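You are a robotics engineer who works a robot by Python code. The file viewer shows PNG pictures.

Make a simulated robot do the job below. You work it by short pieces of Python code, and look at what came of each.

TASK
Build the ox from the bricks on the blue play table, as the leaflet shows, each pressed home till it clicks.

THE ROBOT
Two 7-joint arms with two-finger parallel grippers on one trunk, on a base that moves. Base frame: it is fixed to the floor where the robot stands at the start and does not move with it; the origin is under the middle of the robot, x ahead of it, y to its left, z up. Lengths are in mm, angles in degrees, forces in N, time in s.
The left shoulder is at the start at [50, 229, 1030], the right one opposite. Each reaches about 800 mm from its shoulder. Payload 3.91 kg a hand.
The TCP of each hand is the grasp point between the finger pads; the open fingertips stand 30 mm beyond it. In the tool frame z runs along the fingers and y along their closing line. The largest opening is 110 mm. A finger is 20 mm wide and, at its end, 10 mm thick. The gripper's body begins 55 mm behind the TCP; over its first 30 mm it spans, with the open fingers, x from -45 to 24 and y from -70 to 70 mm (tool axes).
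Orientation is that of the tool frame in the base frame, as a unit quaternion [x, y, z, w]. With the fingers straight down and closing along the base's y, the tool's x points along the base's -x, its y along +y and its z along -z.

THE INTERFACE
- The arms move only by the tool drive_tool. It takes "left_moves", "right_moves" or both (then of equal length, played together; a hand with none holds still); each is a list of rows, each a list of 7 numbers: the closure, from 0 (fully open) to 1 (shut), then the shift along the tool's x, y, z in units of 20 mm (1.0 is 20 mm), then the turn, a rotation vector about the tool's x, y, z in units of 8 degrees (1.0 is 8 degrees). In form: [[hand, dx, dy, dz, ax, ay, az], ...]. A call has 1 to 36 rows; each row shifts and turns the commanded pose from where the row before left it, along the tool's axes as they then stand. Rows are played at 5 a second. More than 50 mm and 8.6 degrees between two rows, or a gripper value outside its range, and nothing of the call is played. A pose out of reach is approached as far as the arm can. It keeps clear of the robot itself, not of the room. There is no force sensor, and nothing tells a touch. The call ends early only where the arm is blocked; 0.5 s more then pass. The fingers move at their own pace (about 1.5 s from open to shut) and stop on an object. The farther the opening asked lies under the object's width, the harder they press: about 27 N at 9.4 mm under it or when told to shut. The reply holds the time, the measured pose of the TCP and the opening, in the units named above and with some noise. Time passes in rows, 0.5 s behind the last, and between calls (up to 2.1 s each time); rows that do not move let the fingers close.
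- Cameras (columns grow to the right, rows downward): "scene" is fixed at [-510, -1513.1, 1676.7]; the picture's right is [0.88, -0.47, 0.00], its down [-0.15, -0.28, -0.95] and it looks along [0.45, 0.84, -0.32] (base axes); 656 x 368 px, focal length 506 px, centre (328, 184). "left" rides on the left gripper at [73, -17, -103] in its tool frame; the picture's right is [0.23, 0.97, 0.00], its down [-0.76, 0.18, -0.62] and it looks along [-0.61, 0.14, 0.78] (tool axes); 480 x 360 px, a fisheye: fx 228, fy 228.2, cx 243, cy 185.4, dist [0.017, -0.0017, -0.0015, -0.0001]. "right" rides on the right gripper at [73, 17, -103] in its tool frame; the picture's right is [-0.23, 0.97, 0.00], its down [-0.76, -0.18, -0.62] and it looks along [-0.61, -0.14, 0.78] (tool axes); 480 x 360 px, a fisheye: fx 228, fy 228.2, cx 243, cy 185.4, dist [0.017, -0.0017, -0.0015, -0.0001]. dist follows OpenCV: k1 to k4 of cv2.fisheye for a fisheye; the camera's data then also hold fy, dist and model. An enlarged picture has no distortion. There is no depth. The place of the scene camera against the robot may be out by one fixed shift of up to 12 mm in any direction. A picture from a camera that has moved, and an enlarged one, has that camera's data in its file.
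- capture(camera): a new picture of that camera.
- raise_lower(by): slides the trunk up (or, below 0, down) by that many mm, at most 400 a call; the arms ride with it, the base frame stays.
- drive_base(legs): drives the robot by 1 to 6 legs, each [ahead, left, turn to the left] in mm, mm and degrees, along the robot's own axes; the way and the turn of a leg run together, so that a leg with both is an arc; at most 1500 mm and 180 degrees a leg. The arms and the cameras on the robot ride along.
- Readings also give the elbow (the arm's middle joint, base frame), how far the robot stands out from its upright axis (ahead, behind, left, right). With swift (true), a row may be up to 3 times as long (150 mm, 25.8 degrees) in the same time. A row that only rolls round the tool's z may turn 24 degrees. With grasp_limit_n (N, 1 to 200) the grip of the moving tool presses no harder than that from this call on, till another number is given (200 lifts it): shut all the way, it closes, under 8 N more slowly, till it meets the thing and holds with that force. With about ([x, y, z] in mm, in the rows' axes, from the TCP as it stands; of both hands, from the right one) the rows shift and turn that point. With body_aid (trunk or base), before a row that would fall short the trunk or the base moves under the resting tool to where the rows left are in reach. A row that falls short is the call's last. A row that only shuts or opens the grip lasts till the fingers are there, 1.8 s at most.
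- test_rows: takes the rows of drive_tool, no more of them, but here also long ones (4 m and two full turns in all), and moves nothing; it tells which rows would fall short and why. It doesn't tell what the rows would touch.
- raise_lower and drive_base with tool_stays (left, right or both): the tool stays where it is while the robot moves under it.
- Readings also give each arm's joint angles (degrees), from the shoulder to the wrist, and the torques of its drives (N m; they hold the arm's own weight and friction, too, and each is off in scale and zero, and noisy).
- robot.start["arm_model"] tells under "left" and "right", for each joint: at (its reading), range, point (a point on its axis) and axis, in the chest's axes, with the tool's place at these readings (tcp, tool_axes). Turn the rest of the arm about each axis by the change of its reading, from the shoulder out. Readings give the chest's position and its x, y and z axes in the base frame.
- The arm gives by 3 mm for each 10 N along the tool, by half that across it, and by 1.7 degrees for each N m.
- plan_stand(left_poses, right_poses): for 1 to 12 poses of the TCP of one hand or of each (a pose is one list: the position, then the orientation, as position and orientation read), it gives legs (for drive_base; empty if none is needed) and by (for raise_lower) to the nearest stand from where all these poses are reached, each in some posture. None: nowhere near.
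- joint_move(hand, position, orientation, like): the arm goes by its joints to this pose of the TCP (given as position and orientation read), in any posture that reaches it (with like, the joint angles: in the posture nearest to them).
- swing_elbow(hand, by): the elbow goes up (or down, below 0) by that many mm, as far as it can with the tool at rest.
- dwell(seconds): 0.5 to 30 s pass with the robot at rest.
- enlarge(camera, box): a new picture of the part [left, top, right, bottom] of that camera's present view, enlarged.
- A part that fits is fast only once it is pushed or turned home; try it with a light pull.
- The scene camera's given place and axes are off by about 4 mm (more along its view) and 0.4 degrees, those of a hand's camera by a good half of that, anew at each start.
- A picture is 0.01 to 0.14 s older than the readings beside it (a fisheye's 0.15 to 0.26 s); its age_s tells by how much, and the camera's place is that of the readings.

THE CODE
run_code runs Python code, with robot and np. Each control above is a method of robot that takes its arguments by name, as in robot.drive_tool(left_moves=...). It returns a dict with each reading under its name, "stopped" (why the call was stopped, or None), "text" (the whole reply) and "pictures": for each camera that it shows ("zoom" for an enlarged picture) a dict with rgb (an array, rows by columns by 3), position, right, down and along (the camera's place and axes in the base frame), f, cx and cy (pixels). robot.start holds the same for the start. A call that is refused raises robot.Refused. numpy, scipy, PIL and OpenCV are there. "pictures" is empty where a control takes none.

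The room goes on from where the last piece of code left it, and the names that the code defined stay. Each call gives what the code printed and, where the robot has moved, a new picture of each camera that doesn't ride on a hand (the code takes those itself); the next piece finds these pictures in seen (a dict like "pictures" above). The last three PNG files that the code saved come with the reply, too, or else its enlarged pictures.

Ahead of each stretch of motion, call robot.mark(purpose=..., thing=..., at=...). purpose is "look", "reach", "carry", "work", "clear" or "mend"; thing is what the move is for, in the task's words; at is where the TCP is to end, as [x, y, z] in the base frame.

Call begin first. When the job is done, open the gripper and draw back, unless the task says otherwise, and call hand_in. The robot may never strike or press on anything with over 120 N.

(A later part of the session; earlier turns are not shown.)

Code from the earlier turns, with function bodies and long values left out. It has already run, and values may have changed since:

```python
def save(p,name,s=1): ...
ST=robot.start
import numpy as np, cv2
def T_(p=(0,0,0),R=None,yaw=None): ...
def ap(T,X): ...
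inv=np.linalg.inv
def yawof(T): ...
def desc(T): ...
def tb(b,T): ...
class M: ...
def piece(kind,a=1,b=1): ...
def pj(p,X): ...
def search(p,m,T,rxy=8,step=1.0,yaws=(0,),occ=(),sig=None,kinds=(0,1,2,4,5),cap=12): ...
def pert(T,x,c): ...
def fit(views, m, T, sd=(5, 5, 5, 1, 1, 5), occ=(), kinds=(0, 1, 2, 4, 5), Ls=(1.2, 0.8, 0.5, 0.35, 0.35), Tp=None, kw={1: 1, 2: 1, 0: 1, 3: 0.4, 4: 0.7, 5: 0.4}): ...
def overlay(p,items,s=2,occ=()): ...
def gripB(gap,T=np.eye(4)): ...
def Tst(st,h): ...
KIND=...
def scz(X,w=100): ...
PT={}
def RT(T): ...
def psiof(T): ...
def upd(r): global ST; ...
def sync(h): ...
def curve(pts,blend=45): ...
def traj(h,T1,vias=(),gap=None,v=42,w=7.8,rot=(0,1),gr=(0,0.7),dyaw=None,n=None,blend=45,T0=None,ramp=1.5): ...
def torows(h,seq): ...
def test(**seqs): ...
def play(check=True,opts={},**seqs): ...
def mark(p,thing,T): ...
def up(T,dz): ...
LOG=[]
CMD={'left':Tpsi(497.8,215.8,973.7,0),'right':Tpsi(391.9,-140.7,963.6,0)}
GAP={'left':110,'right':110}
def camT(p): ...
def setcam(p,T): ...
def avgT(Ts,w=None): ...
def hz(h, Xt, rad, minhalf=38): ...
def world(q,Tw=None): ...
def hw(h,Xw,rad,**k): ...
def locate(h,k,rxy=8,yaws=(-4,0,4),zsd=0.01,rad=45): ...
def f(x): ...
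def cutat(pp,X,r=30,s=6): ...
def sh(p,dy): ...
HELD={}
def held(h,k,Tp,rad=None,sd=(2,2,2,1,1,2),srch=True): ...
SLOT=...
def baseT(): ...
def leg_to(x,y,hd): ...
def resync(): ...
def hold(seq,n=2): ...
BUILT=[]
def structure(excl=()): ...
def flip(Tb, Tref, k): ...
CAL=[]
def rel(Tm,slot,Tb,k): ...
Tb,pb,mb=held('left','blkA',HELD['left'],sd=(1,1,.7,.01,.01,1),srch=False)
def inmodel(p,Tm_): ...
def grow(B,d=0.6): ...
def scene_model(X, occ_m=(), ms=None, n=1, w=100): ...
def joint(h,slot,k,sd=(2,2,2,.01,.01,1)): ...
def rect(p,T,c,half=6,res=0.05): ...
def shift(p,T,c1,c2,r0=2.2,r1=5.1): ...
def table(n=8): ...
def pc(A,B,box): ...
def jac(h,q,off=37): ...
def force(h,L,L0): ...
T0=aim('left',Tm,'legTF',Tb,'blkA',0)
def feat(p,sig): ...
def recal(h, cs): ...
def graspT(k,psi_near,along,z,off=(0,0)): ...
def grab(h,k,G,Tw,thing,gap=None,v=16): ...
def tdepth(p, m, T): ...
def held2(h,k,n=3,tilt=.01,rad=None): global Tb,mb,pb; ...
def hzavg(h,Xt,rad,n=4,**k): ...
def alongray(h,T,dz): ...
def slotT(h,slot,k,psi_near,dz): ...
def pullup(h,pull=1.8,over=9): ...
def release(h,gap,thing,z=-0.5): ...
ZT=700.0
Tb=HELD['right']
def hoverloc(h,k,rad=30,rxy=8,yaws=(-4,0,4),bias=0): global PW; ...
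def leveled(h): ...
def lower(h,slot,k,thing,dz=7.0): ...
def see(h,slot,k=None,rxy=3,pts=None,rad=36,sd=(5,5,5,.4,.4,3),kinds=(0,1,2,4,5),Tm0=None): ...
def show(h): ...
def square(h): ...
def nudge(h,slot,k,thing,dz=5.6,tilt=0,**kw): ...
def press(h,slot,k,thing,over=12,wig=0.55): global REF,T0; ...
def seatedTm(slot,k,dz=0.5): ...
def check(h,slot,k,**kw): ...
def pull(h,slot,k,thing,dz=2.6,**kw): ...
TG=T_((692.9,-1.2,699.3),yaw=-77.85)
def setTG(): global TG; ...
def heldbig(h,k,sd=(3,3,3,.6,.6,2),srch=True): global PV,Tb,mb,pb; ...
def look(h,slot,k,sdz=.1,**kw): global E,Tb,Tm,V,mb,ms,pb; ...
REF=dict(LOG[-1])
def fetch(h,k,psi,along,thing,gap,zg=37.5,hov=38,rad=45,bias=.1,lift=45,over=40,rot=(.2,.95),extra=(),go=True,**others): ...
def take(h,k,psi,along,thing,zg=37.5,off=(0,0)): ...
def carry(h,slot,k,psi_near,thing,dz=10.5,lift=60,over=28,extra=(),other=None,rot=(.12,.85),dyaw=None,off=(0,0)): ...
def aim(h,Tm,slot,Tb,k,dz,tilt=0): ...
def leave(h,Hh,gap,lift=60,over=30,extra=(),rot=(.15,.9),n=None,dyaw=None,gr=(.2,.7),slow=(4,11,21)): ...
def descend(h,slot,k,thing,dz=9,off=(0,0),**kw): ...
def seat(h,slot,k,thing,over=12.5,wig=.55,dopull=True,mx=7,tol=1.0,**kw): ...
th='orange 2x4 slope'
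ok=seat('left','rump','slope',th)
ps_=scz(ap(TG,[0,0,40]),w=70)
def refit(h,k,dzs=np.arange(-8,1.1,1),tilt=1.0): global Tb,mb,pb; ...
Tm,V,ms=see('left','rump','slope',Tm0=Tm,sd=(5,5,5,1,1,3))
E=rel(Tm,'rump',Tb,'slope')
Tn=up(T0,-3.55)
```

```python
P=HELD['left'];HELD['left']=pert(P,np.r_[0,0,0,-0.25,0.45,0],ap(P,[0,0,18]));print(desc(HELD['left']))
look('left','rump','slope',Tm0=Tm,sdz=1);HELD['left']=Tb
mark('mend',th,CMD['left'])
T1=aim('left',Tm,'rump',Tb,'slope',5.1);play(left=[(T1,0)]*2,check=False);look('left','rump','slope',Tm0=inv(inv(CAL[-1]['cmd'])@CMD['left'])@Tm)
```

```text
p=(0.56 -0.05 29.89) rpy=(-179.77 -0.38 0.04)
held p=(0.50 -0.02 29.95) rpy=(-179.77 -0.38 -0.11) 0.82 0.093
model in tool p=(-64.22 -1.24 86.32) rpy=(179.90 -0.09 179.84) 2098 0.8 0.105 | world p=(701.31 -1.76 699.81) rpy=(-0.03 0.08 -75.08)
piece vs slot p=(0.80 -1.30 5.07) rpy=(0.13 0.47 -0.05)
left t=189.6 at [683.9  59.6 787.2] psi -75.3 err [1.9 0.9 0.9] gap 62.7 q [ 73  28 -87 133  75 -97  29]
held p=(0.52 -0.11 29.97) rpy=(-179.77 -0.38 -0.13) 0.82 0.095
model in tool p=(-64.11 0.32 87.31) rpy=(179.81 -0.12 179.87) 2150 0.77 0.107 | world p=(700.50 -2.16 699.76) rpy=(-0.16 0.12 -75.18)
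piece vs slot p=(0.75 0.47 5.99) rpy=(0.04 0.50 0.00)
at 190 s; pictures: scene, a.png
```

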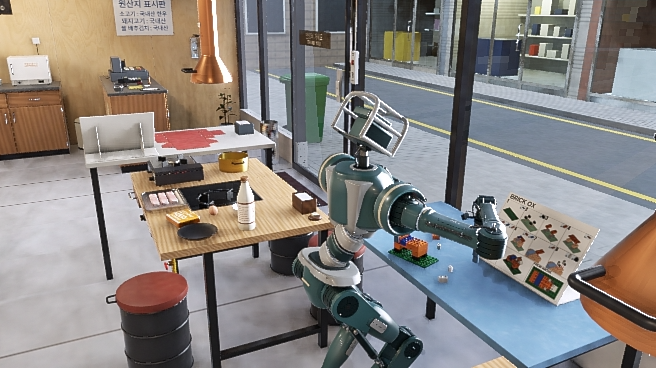

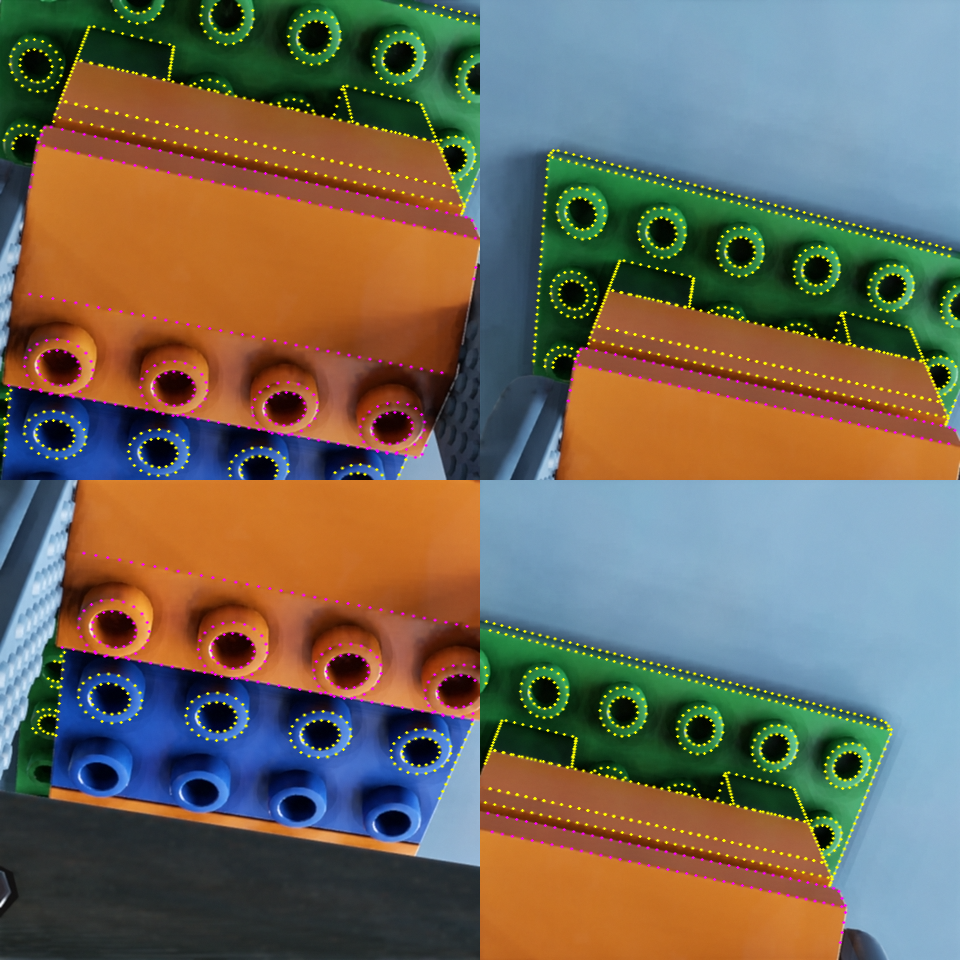

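```python
def feel(h,slot,k,thing,wig=0.7,zend=0.8,purpose='work',**kw):
    global T0,REF
    T0=aim(h,Tm,slot,Tb,k,0);REF=dict(LOG[-1]);mark(purpose,thing,T0);z0=CMD[h][2,3]-T0[2,3];c0=CMD[h].copy()
    S=[up(T0,z) for z in(4.8,3.8,3.1) if z<z0-.3]
    for i,z in enumerate((2.8,2.5,2.2,1.9,1.6)):
        T=up(T0,z);T[:2,3]+=wig*np.array([np.cos(i*1.35),np.sin(i*1.35)]);S.append(T)
    S+=[up(T0,zend)]
    play(**{h:[(T,GAP[h]) for T in S]},check=False);print('force',force(h,ST,REF)[0])
    look(h,slot,k,sdz=.3,sd=(5,5,5,1,1,3),Tm0=seatedTm(slot,k,2.6),rxy=3,**kw)
def push(h,slot,k,thing,over=12,**kw):
    z0=CMD[h][2,3]-T0[2,3];mark('work',thing,T0)
    play(**{h:[(up(T0,z),GAP[h]) for z in list(np.linspace(z0,-over,2+int((z0+over)/3)))[1:]+[-over]]},check=False);print('force',force(h,ST,REF)[0])
    refit(h,k,dzs=(-4,-3,-2,-1,0),tilt=.01);Tm0=seatedTm(slot,k,1.5)
    look(h,slot,k,sdz=.3,sd=(5,5,5,1,1,3),Tm0=Tm0,rxy=3,**kw)
feel('left','rump','slope',th)
```

```text
left t=191.6 at [682.2  59.1 785.3] psi -75.2 err [-0.3  0.9  4.2] gap 62.7 q [ 73  27 -88 133  74 -96  29]
force [ 1.09 -0.07  7.97]
held p=(0.48 -0.09 30.04) rpy=(-179.77 -0.38 -0.12) 0.82 0.094
model in tool p=(-62.61 0.48 85.33) rpy=(179.48 -0.17 179.88) 2149 0.8 0.105 | world p=(699.99 -1.12 700.34) rpy=(-0.01 0.02 -75.16)
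piece vs slot p=(-0.75 0.94 3.90) rpy=(-0.29 0.55 -0.00)
at 192 s; pictures: scene, a.png
```

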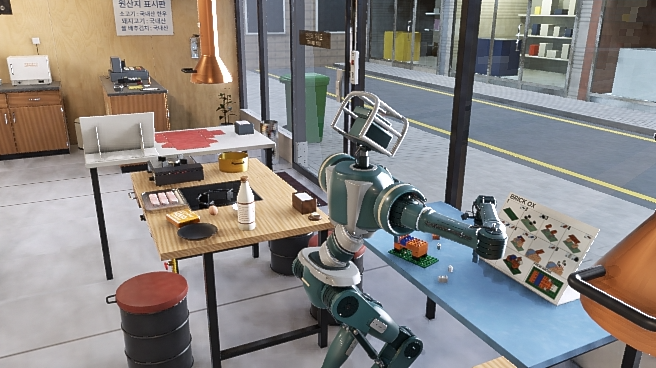

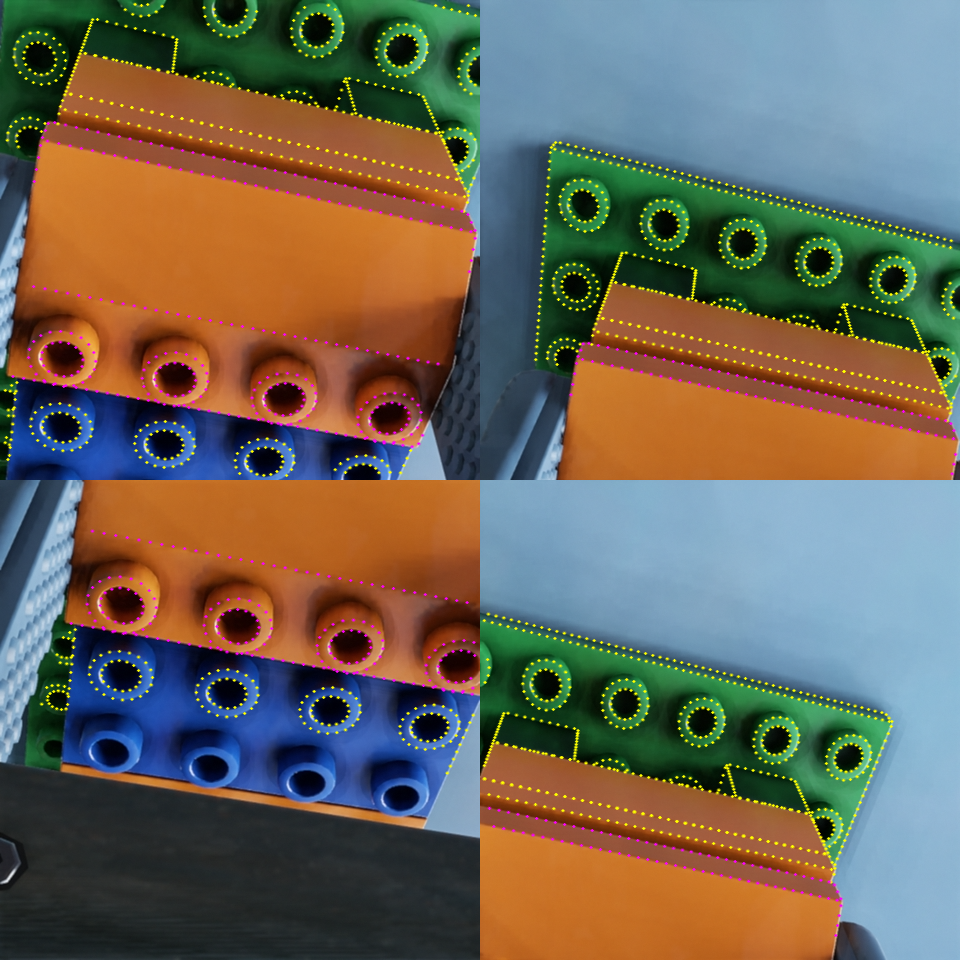

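```python
def slide(h,slot,k,thing,gain=1.25,zl=2.4,purpose='work',**kw):
    global T0
    d=(TG@SLOT[slot])[:3,:3]@np.r_[-E[:2,3],0];S=[];mark(purpose,thing,T0)
    for f in(0.2,.5,.8,1.05,gain):
        T=up(T0,zl);T[:3,3]+=d*f;S.append(T)
    T0=T0.copy();T0[:3,3]+=d*gain;S.append(up(T0,zl-.8))
    play(**{h:[(T,GAP[h]) for T in S]},check=False);print('force',force(h,ST,REF)[0])
    look(h,slot,k,sdz=.3,sd=(5,5,5,1,1,3),Tm0=seatedTm(slot,k,3.2),rxy=3,**kw)
slide('left','rump','slope',th,purpose='mend')
```

```text
left t=193.2 at [685.   60.4 784.1] psi -75.1 err [1.6 1.  2.2] gap 62.7 q [ 73  28 -87 132  75 -96  28]
force [ 1.12 -0.54  3.75]
held p=(0.47 -0.08 30.06) rpy=(-179.77 -0.38 -0.12) 0.81 0.092
model in tool p=(-63.01 -0.33 84.78) rpy=(179.80 -0.16 -179.99) 2100 0.77 0.108 | world p=(700.83 -0.13 700.01) rpy=(-0.02 0.09 -75.25)
piece vs slot p=(-0.37 -0.05 3.36) rpy=(0.04 0.54 0.13)
at 193 s; pictures: scene, a.png
```

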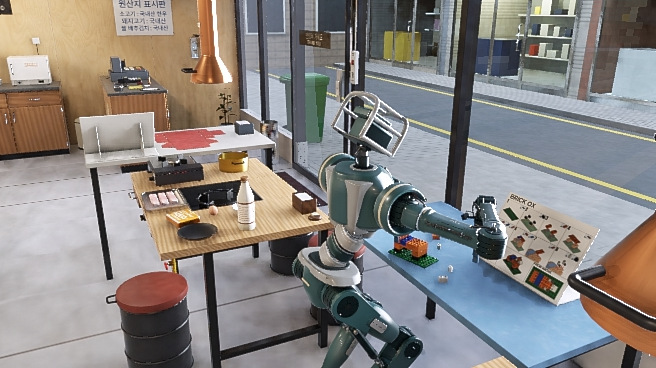

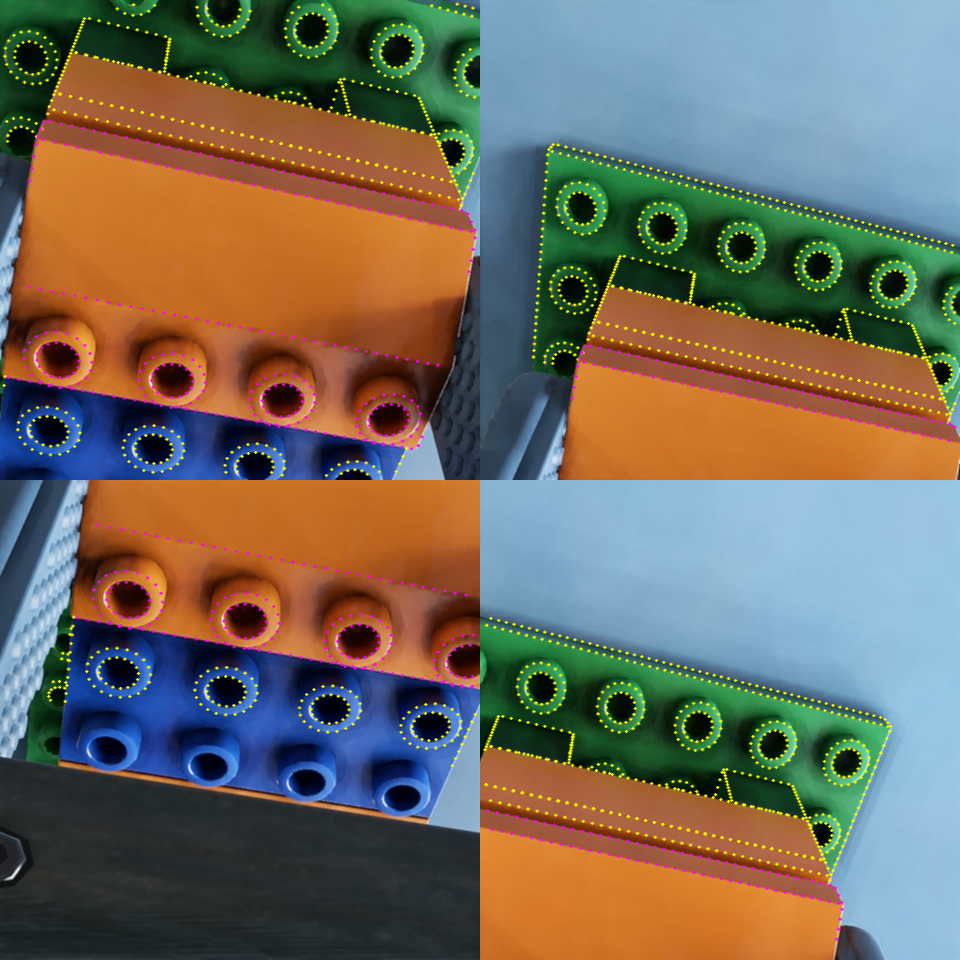

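```python
push('left','rump','slope',th,over=10)
ps_=scz(ap(TG,[0,0,40]),w=70);save(ps_,'a.png',1.5)
```

```text
left t=194.3 at [684.2  59.1 780.2] psi -75.2 err [ 0.8 -0.3  9.9] gap 62.7 q [ 72  28 -88 132  74 -96  28]
force [ 0.08  1.9  20.81]
refit p=(0.32 -0.03 30.29) rpy=(-179.77 -0.38 -0.11) {'n': 321, 'good': 0.82, 'rms': 0.079, 'sd': array([0.11, 0.06, 0.18, 0.01, 0.01, 0.1 ])}
held p=(0.38 -0.01 30.16) rpy=(-179.77 -0.38 -0.10) 0.83 0.082
model in tool p=(-63.04 -0.25 81.49) rpy=(179.82 -0.03 179.96) 2081 0.85 0.098 | world p=(700.39 -1.91 699.83) rpy=(0.11 0.01 -75.24)
piece vs slot p=(-0.56 -0.13 0.10) rpy=(0.05 0.41 0.05)
at 194 s; pictures: scene, a.png
```

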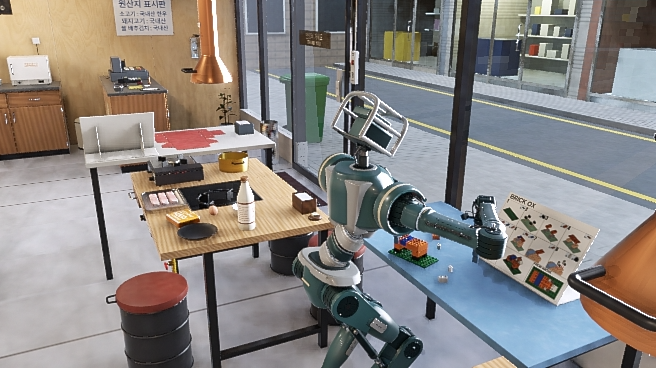

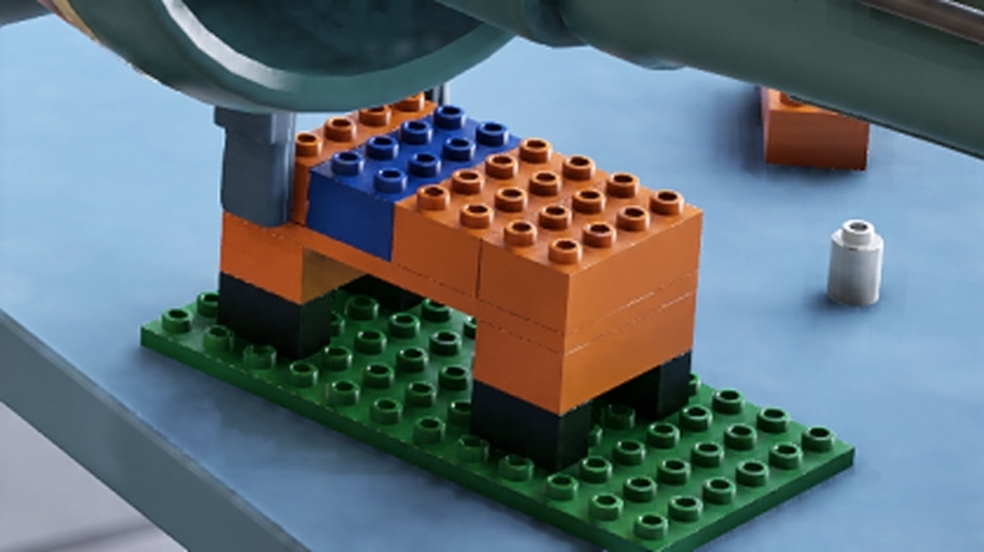

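```python
pull('left','rump','slope',th,dz=2.8)
release('left',88,th,z=0)
Tm,V,ms=see('left','rump','slope',Tm0=Tm)
def pairfit(h,slotA,kA,slotB,kB,Tm,rad=40,sdt=.01):
    out=[]
    for s,k in((slotA,kA),(slotB,kB)):
        m=piece(*KIND[k]);T=Tm@SLOT[s];p=hzavg(h,ap(T,[0,0,m.H]),rad,n=2);o=[tb(b,Tm) for b in structure(excl=(s,)).B]
        T,q=fit([p],m,T,sd=(2,2,2,sdt,sdt,1),occ=o,kinds=(0,1,2));T,q=fit([p],m,T,sd=(2,2,2,sdt,sdt,1),occ=o,kinds=(0,1,2))
        print(s,(inv(Tm)@T)[:3,3]-SLOT[s][:3,3],q)
BUILT.append(('slope','rump'));pairfit('left','rump','slope','blue','blue',Tm)
ps_=scz(ap(TG,[-50,0,50]),w=45);save(ps_,'a.png',2)
```

```text
left t=195.3 at [684.9  60.3 782. ] psi -75.2 err [ 1.5  0.9 -1.1] gap 62.8 q [ 72  28 -88 132  75 -96  28]
held p=(0.40 -0.01 30.11) rpy=(-179.77 -0.38 -0.10) 0.83 0.083
model in tool p=(-63.10 -0.39 81.08) rpy=(179.71 0.14 180.00) 2096 0.85 0.095 | world p=(700.69 -0.34 701.18) rpy=(-0.14 -0.01 -75.28)
piece vs slot p=(-0.62 -0.12 -0.09) rpy=(-0.06 0.25 0.10)
PULL: hand rose 1.8, model rose 1.3, gap -0.09
left t=196.2 at [684.6  59.7 780.7] psi -75.2 err [1.2 0.3 0.4] gap 87.9 q [ 72  28 -88 132  74 -96  28]
model in tool p=(-62.93 0.03 81.02) rpy=(179.89 0.21 179.93) 2309 0.84 0.096 | world p=(700.69 -0.32 700.32) rpy=(0.01 -0.04 -75.15)
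rump [ 0.47 -0.03  0.1 ] {'n': 307, 'good': 0.79, 'rms': 0.098, 'sd': array([0.11, 0.06, 0.17, 0.01, 0.01, 0.12])}
blue [ 0.26  0.02 -0.25] {'n': 205, 'good': 0.91, 'rms': 0.074, 'sd': array([0.2 , 0.06, 0.24, 0.01, 0.01, 0.14])}
at 196 s; pictures: scene, a.png
```

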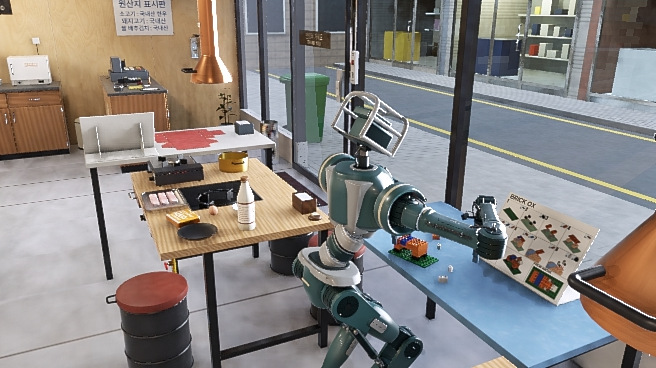

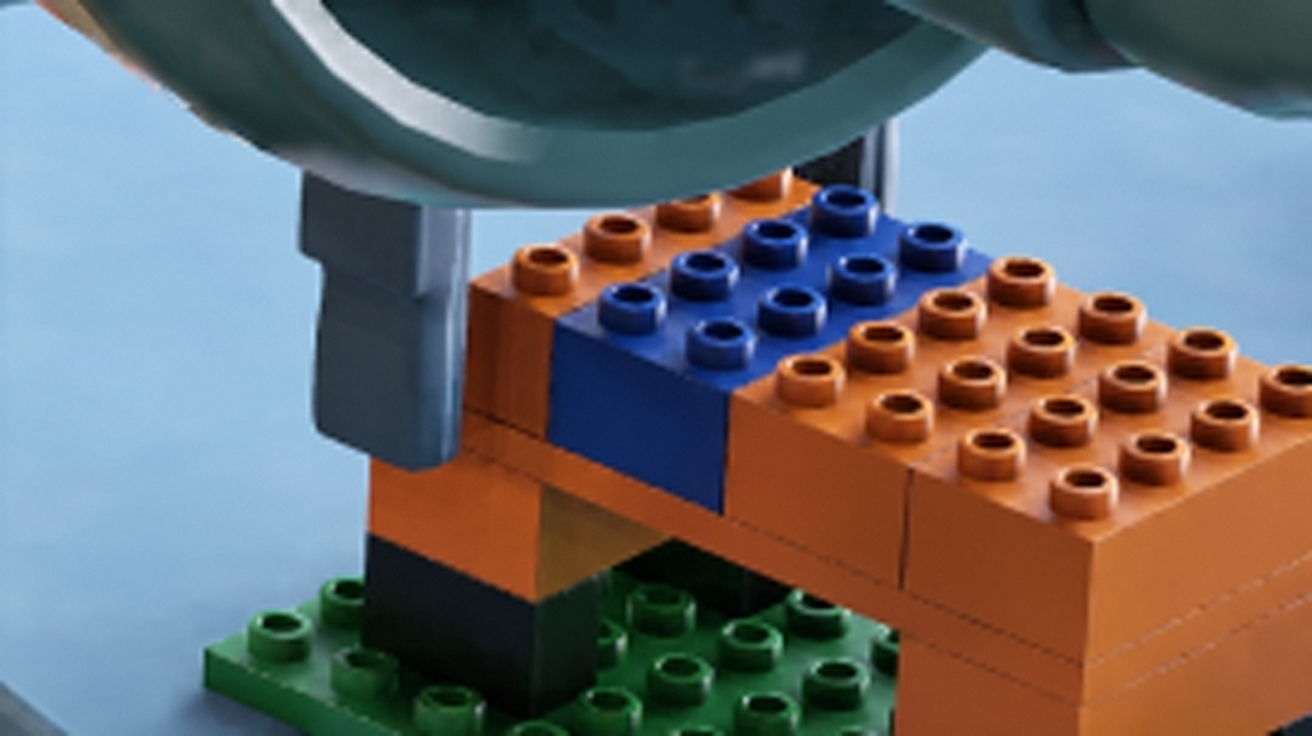

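```python
def toppress(h,xy,ztop,gap,thing,over=17,rise=None):
    # fingertips on the studs whose tops are at ztop (model frame)
    X=ap(Tm,[xy[0],xy[1],ztop]);TT=CMD[h]@T_(X-[0,0,30]);z0=CMD[h][2,3]-TT[2,3];mark('work',thing,TT);g=GAP[h]
    S=[]
    for z in np.linspace(z0,4,5)[1:]:
        T=up(CMD[h],z-z0);T[:2,3]+=(TT[:2,3]-T[:2,3])*max(0,(z-z0)/(4-z0))**2;S.append((T,g))
    S+=[(up(TT,4),gap)]+[(up(TT,z),gap) for z in list(np.linspace(1,-over,2+int(over/3.6)))+[-over]]
    ref=dict(LOG[-1]);play(**{h:S},check=False);print('force',force(h,ST,ref)[0]);return TT
c0=CMD['left'].copy()
TT=toppress('left',(-57.5,0),74.9,38,th)
Tm,V,ms=see('left','rump',Tm0=inv(inv(c0)@TT)@Tm,sd=(5,5,5,1,1,3));pairfit('left','rump','slope','blue','blue',Tm)
ps_=scz(ap(TG,[-50,0,50]),w=45);save(ps_,'a.png',2)
```

```text
left t=199.7 at [685.5  53.2 804.3] psi -75.3 err [ 0.8 -1.4 17.3] gap 38.0 q [ 74  26 -85 132  78 -98  29]
force [-4.35 -0.17 38.18]
model in tool p=(-56.53 1.09 105.88) rpy=(179.80 -0.76 179.91) 2837 0.81 0.098 | world p=(701.28 -0.33 698.72) rpy=(-0.08 0.47 -75.21)
rump [ 0.02 -0.11 -0.04] {'n': 187, 'good': 0.78, 'rms': 0.081, 'sd': array([0.12, 0.08, 0.27, 0.01, 0.01, 0.15])}
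blue [-1.06 -0.17  1.03] {'n': 230, 'good': 0.82, 'rms': 0.082, 'sd': array([0.23, 0.07, 0.33, 0.01, 0.01, 0.17])}
at 200 s; pictures: scene, a.png
```

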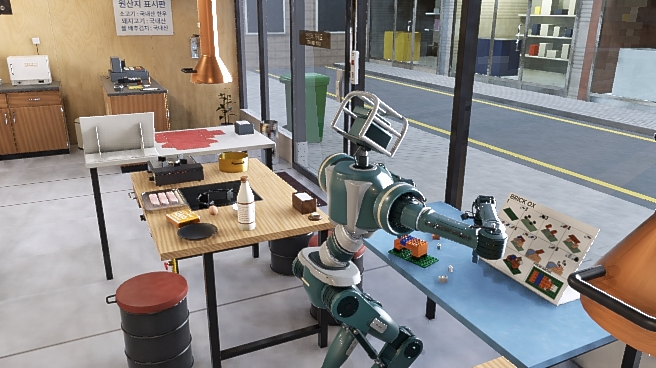

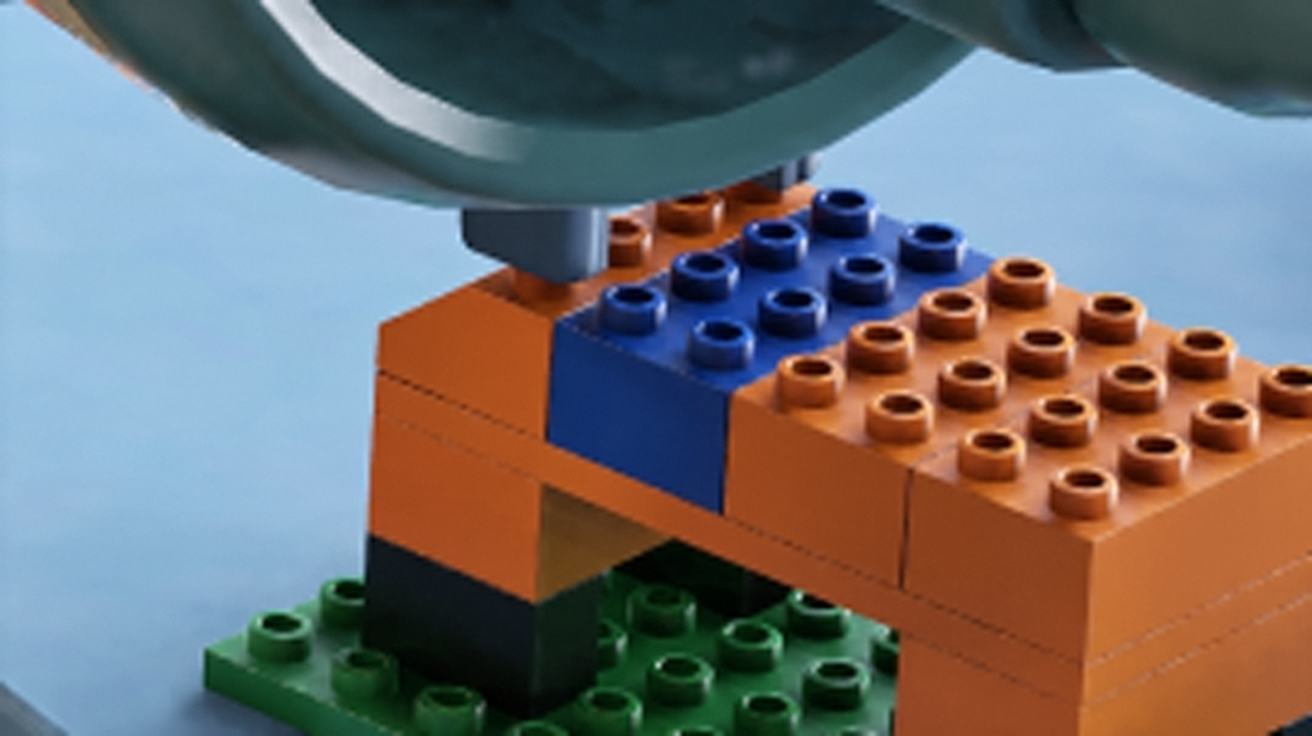

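```python
def scavg(X,w=60,n=6):
    p=scz(ap(TG,X),w);p['rgb']=np.mean([p['rgb']]+[scz(ap(TG,X),w)['rgb'] for _ in range(n-1)],0).astype(np.uint8);return p
def side(p,T,y,x0,x1,z0,z1,res=.1,axis='y'):
    xs=np.arange(x0,x1,res);zs=np.arange(z1,z0,-res);X,Z=np.meshgrid(xs,zs)
    P=np.stack([X,np.full_like(X,y),Z],-1) if axis=='y' else np.stack([np.full_like(X,y),X,Z],-1)
    uv=pj(p,ap(T,P.reshape(-1,3))).reshape(*X.shape,2).astype(np.float32)-.5
    return cv2.remap(p['rgb'],uv[...,0],uv[...,1],cv2.INTER_CUBIC),xs,zs
def screg(p,ms=None,occ=()):
    ms=ms or structure();T,s=search(p,ms,TG,rxy=6,step=.6,occ=occ);T,q=fit([p],ms,T,sd=(8,8,8,.5,.5,1),occ=occ,Ls=(2,1.5,1.2,1,1));return T
p=scavg([-20,0,50],w=70);Ts=screg(p,occ=gripB(38,Tst(ST,'left')))
im,xs,zs=side(p,Ts,-31.8,-84,52,20,76);save(im,'a.png')
def seam(im,xs,zs,xa,xb,z,half=2.2):
    c=im[:,(xs>xa)&(xs<xb),0].astype(float).mean(1);m=np.abs(zs-z)<half;e=(np.abs(zs-z)>half)&(np.abs(zs-z)<half+1)
    b=np.polyval(np.polyfit(zs[e],c[e],1),zs[m]);return round(((1-c[m]/b).sum()*.1),3)
for n,xa,xb,z in (('rump tail',-78,-68,51.2),('rump mid',-68,-58,51.2),('rump front',-58,-50,51.2),('mid',-12,12,51.2),('front',20,44,51.2),('belly T',-78,-52,44.8),('belly H',20,44,44.8)): print(n,seam(im,xs,zs,xa,xb,z))
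```

```text
rump tail 0.191
rump mid 0.079
rump front 0.057
mid 0.113
front 0.135
belly T 0.06
belly H 0.078
at 200 s; pictures: a.png
```

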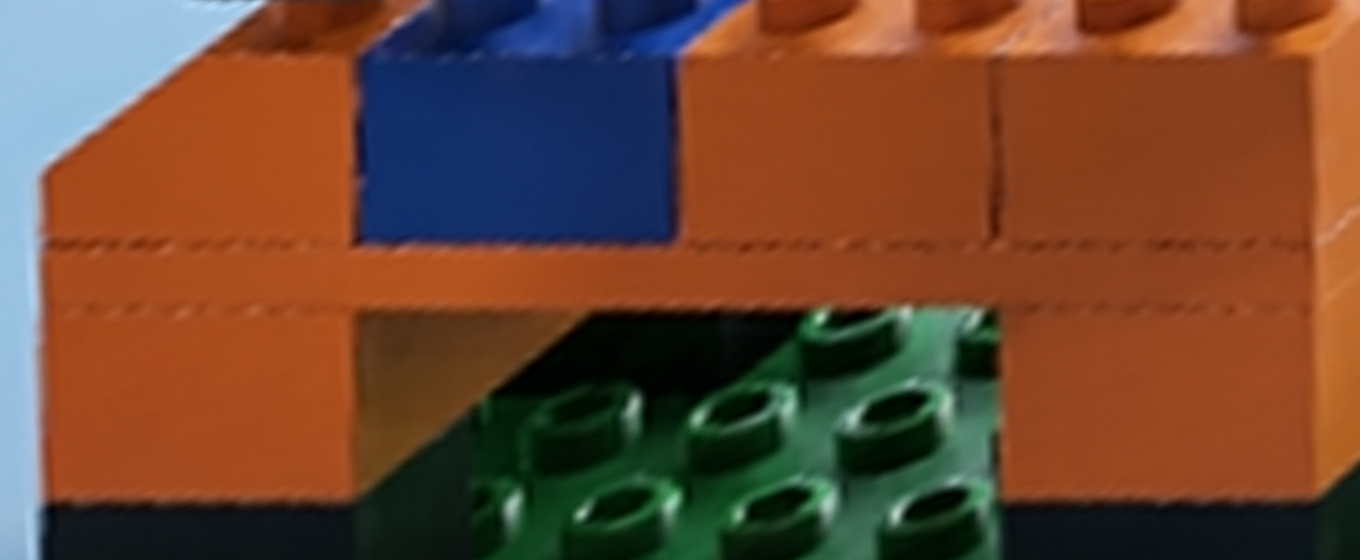

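```python
setTG();th='orange 2x4 brick (neck)'
G=graspT('orA',-110,False,ZT+39,off=(-8,0));Hh=up(G,38);mark('reach',th,G);print(psiof(G))
s=leave('left',Hh,56,lift=60,over=55,slow=(8,16,24),rot=(.15,.9))
play(left=hold(s))
g=hoverloc('left','orA',rad=48,bias=.1)
if g>.7: take('left','orA',-125,False,th,zg=39,off=(-8,0))
```

```text
-127.5147632236908
left t=203.0 at [917.4 115.6 775.6] psi -127.8 err [-0.2  2.7 -1.4] gap 56.0 q [ 76  28 -83  86  78 -90 -70]
left orA p=(913.03 112.10 700.00) rpy=(0.00 0.00 52.28) 0.57 0.71 0.098
p=(912.90 111.86 699.44) rpy=(0.00 0.00 52.28) {'n': 501, 'good': 0.76, 'rms': 0.101, 'sd': array([0.07, 0.11, 0.25, 0.01, 0.01, 0.09])} moved [ 0.2  5.3 -1.1]
left t=204.9 at [917.1 116.5 739.5] psi -127.6 err [-0.7  1.3 -0.4] gap 30.5 q [ 75  28 -86  85  76 -86 -71]
held (edges) p=(-8.80 -0.12 40.12) rpy=(-180.00 -0.00 -0.08) {'n': 399, 'good': 0.77, 'rms': 0.106, 'sd': array([0.12, 0.04, 0.18, 0.01, 0.01, 0.08])}
held (studs 6) p=(-8.59 -0.17 39.77) rpy=(-180.00 -0.00 -0.08)
pitch 0.3080801378549708
held (edges) p=(-9.13 -0.13 40.55) rpy=(-180.00 -0.31 0.02) {'n': 400, 'good': 0.82, 'rms': 0.102, 'sd': array([0.11, 0.04, 0.17, 0.01, 0.01, 0.08])}
held (studs 6) p=(-8.95 -0.17 40.25) rpy=(-180.00 -0.31 0.02)
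at 205 s; pictures: scene, b.png, a.png
```

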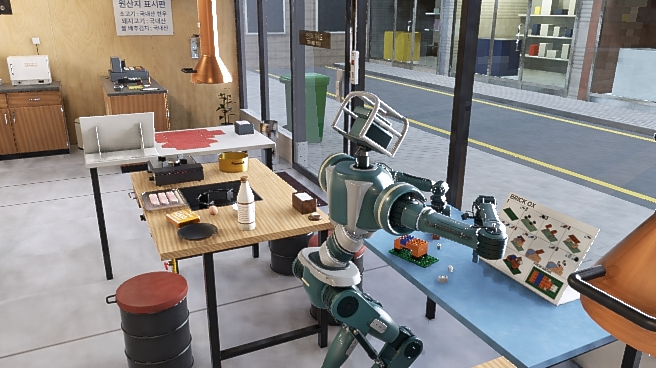

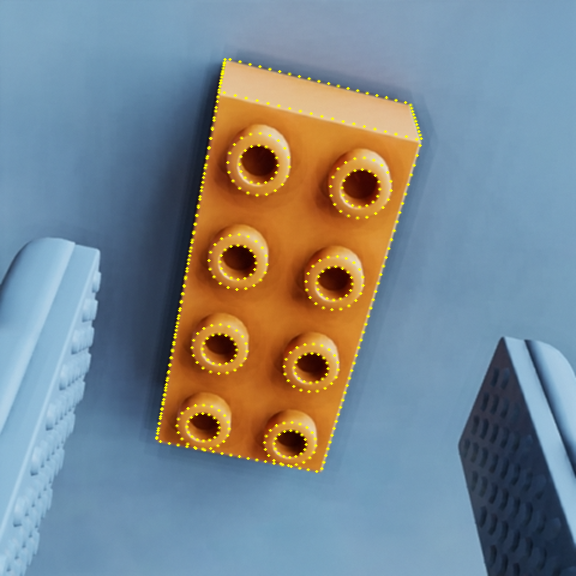

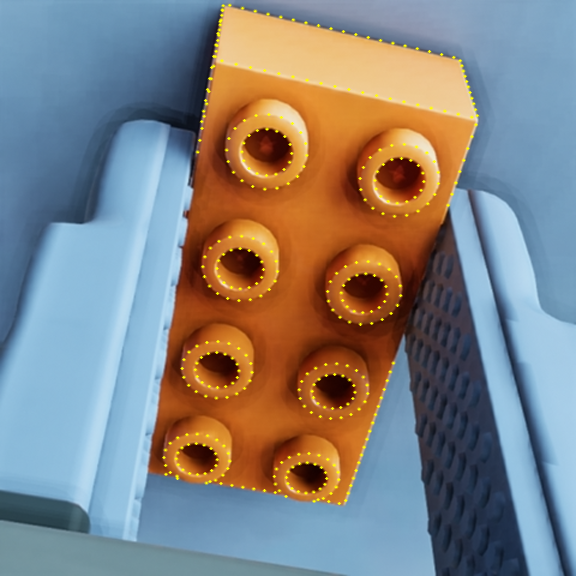

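```python
def engaged(): return E[2,3]<3.55 and np.linalg.norm(E[:2,3])<.65
def seat2(h,slot,k,thing,over=11,mx=7,wig=.6,dopull=True,**kw):
    if np.abs(E[:2,3]).max()>mx or E[2,3]<5.0: print('NOT PRESSED');return False
    if np.linalg.norm(E[:2,3])>1.2 or abs(yawof(E))>.7 or E[2,3]>8.5: nudge(h,slot,k,thing,tilt=.8,dz=min(E[2,3]-.5,6.2),**kw)
    if np.linalg.norm(E[:2,3])>2 or abs(yawof(E))>.8: print('NOT PRESSED');return False
    feel(h,slot,k,thing,wig=wig,**kw)
    for it in range(2):
        if not engaged() and .3<np.linalg.norm(E[:2,3])<2: slide(h,slot,k,thing,**kw)
    if not engaged(): print('NOT ENGAGED');return False
    push(h,slot,k,thing,over=over,**kw)
    if E[2,3]>.6: print('NOT HOME');return False
    if dopull: pull(h,slot,k,thing,dz=2.8,**kw)
    return E[2,3]<.6
carry('left','neck','orA',-75,th,dz=9.5,lift=105,over=34,rot=(.15,.85))
look('left','neck','orA',rxy=5)
ok=seat2('left','neck','orA',th);print(ok)
```

```text
left t=207.7 at [708.3 -21.6 818.9] psi -75.4 err [ 1.   1.1 -0.8] gap 30.5 q [ 81  12 -87 118  82 -95  30]
held p=(-9.18 0.00 40.34) rpy=(-180.00 -0.31 -0.12) 0.87 0.089
model in tool p=(22.04 -0.77 119.33) rpy=(-179.96 0.12 179.97) 2411 0.85 0.09 | world p=(701.84 0.13 700.24) rpy=(0.04 -0.03 -75.33)
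piece vs slot p=(-0.60 0.80 8.52) rpy=(-0.04 -0.19 0.09)
left t=208.4 at [708.3 -22.8 816.8] psi -75.4 err [ 1.4  0.6 -0.6] gap 30.5 q [ 80  11 -87 117  82 -95  30]
held p=(-9.18 -0.00 40.34) rpy=(-180.00 -0.31 -0.12) 0.86 0.091
model in tool p=(22.72 -0.04 117.67) rpy=(179.99 0.11 179.97) 2406 0.84 0.091 | world p=(702.95 -0.48 699.21) rpy=(-0.03 0.04 -75.32)
piece vs slot p=(0.05 0.01 6.86) rpy=(0.01 -0.20 0.10)
left t=210.5 at [707.8 -23.1 813. ] psi -75.4 err [0.9 0.3 1.7] gap 30.5 q [ 80  11 -88 117  82 -95  30]
force [-1.45 -2.87  4.67]
held p=(-9.09 -0.03 40.18) rpy=(-180.00 -0.31 -0.13) 0.88 0.089
model in tool p=(22.87 -0.24 113.89) rpy=(179.91 0.08 -179.96) 2396 0.86 0.089 | world p=(702.07 -0.65 699.49) rpy=(-0.10 0.00 -75.39)
piece vs slot p=(0.06 0.12 3.26) rpy=(0.09 -0.23 0.17)
left t=211.6 at [708.9 -23.6 809.7] psi -75.4 err [ 2.  -0.2 10.2] gap 30.5 q [ 80  11 -88 117  81 -95  30]
force [-2.08  1.18 24.8 ]
refit p=(-9.22 -0.03 40.44) rpy=(-180.00 -0.31 -0.04) {'n': 400, 'good': 0.84, 'rms': 0.089, 'sd': array([0.1 , 0.04, 0.16, 0.01, 0.01, 0.09])}
held p=(-9.20 -0.05 40.43) rpy=(-180.00 -0.31 -0.08) 0.87 0.084
model in tool p=(23.18 -0.47 110.54) rpy=(179.73 -0.10 -179.96) 2395 0.84 0.093 | world p=(702.51 -0.32 699.59) rpy=(-0.12 0.04 -75.39)
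piece vs slot p=(0.26 0.12 -0.24) rpy=(0.27 -0.41 0.12)
left t=212.7 at [706.8 -23.9 813. ] psi -75.4 err [-0.1 -0.5 -0.3] gap 30.5 q [ 80  11 -88 117  82 -95  30]
held p=(-9.35 -0.01 40.59) rpy=(-180.00 -0.31 -0.06) 0.84 0.085
model in tool p=(23.20 -0.39 110.43) rpy=(179.83 -0.07 -179.97) 2312 0.85 0.09 | world p=(700.57 -0.37 702.79) rpy=(-0.18 0.10 -75.37)
piece vs slot p=(0.46 0.19 -0.52) rpy=(0.17 -0.38 0.09)
PULL: hand rose 3.3, model rose 3.2, gap -0.52
True
at 213 s; pictures: scene, a.png
```

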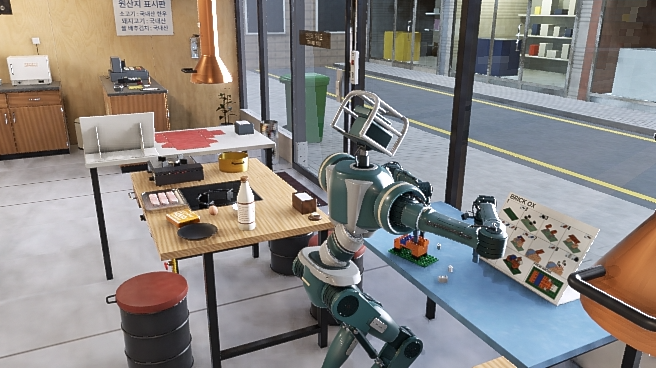

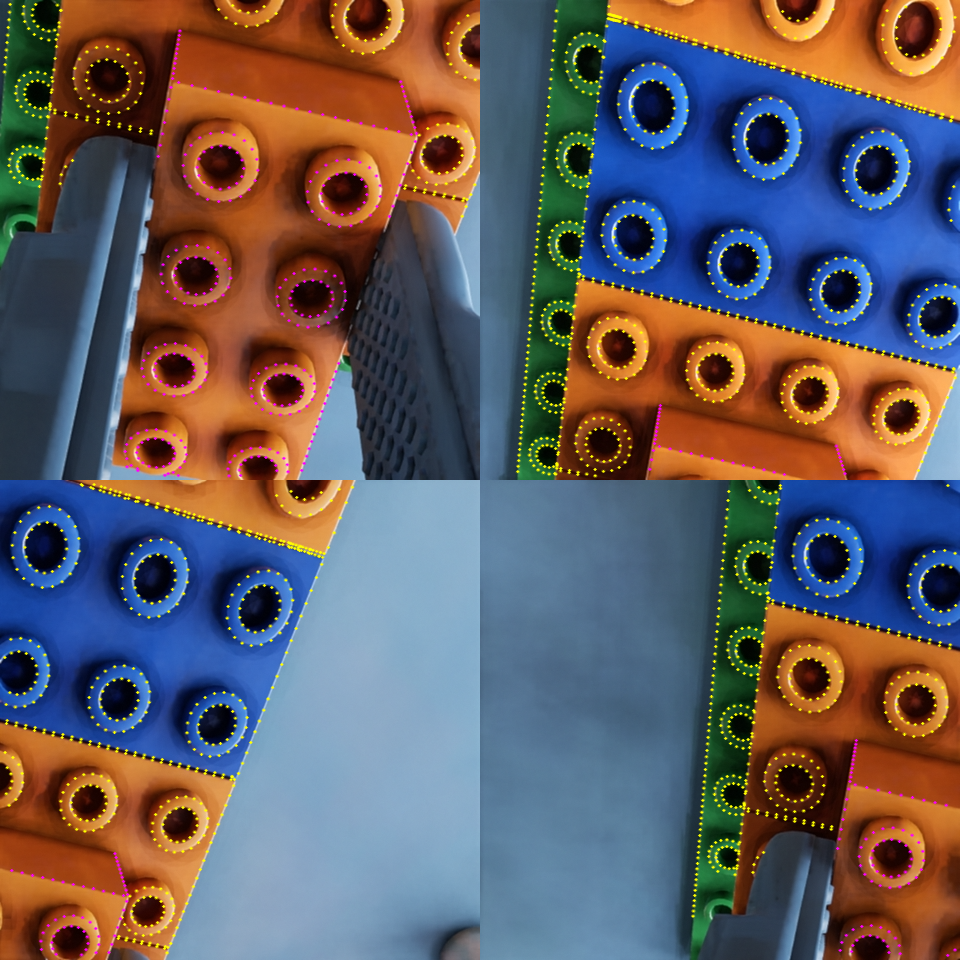

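```python
release('left',54,th,z=0);BUILT.append(('orA','neck'))
Tm,V,ms=see('left','neck',Tm0=Tm);setTG()
th='blue 2x4 tile'
fetch('left','tile',-95,True,th,88,zg=31.5,hov=36,lift=55,over=70,go=False,bias=0)
p=hw('left',PT['tile'][:3,3]+[0,0,5],42);m=piece(*KIND['tile'])
for kinds in((0,),(0,4,5)): print(desc(fit([p],m,PT['tile'],sd=(3,3,3,.01,.01,2),kinds=kinds)[0]))
T=PT['orA']
save(overlay(p,[(m,PT['tile'])],s=2),'b.png');show('left')
```

```text
left t=213.6 at [707.3 -22.9 810.6] psi -75.3 err [0.4 0.5 0.1] gap 53.5 q [ 80  11 -88 117  81 -95  30]
model in tool p=(22.24 -0.63 111.66) rpy=(179.65 0.38 -179.99) 3400 0.87 0.089 | world p=(700.98 -0.42 699.10) rpy=(-0.06 -0.02 -75.32)
left t=218.0 at [1012.1  381.7  769.2] psi -95.1 err [-0.3  0.2  1.7] gap 88.2 q [ 78  38 -80  48  81 -86 -86]
left tile p=(1011.48 383.56 700.00) rpy=(0.00 0.00 -5.18) 0.44 0.96 0.071
p=(1011.28 383.17 698.91) rpy=(-0.00 0.00 -5.17) {'n': 168, 'good': 1.0, 'rms': 0.037, 'sd': array([0.07, 0.11, 0.28, 0.01, 0.01, 0.13])} moved [-1.2  1.6 -1.6]
p=(1011.32 383.20 699.05) rpy=(-0.00 0.00 -5.16)
p=(1011.32 383.22 699.10) rpy=(-0.00 0.00 -5.16)
left t=218.0 at [1012.1  381.7  769.2] psi -95.1 err [-0.3  0.2  1.7] gap 88.2 q [ 78  38 -80  48  81 -86 -86]
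at 218 s; pictures: scene, b.png
```

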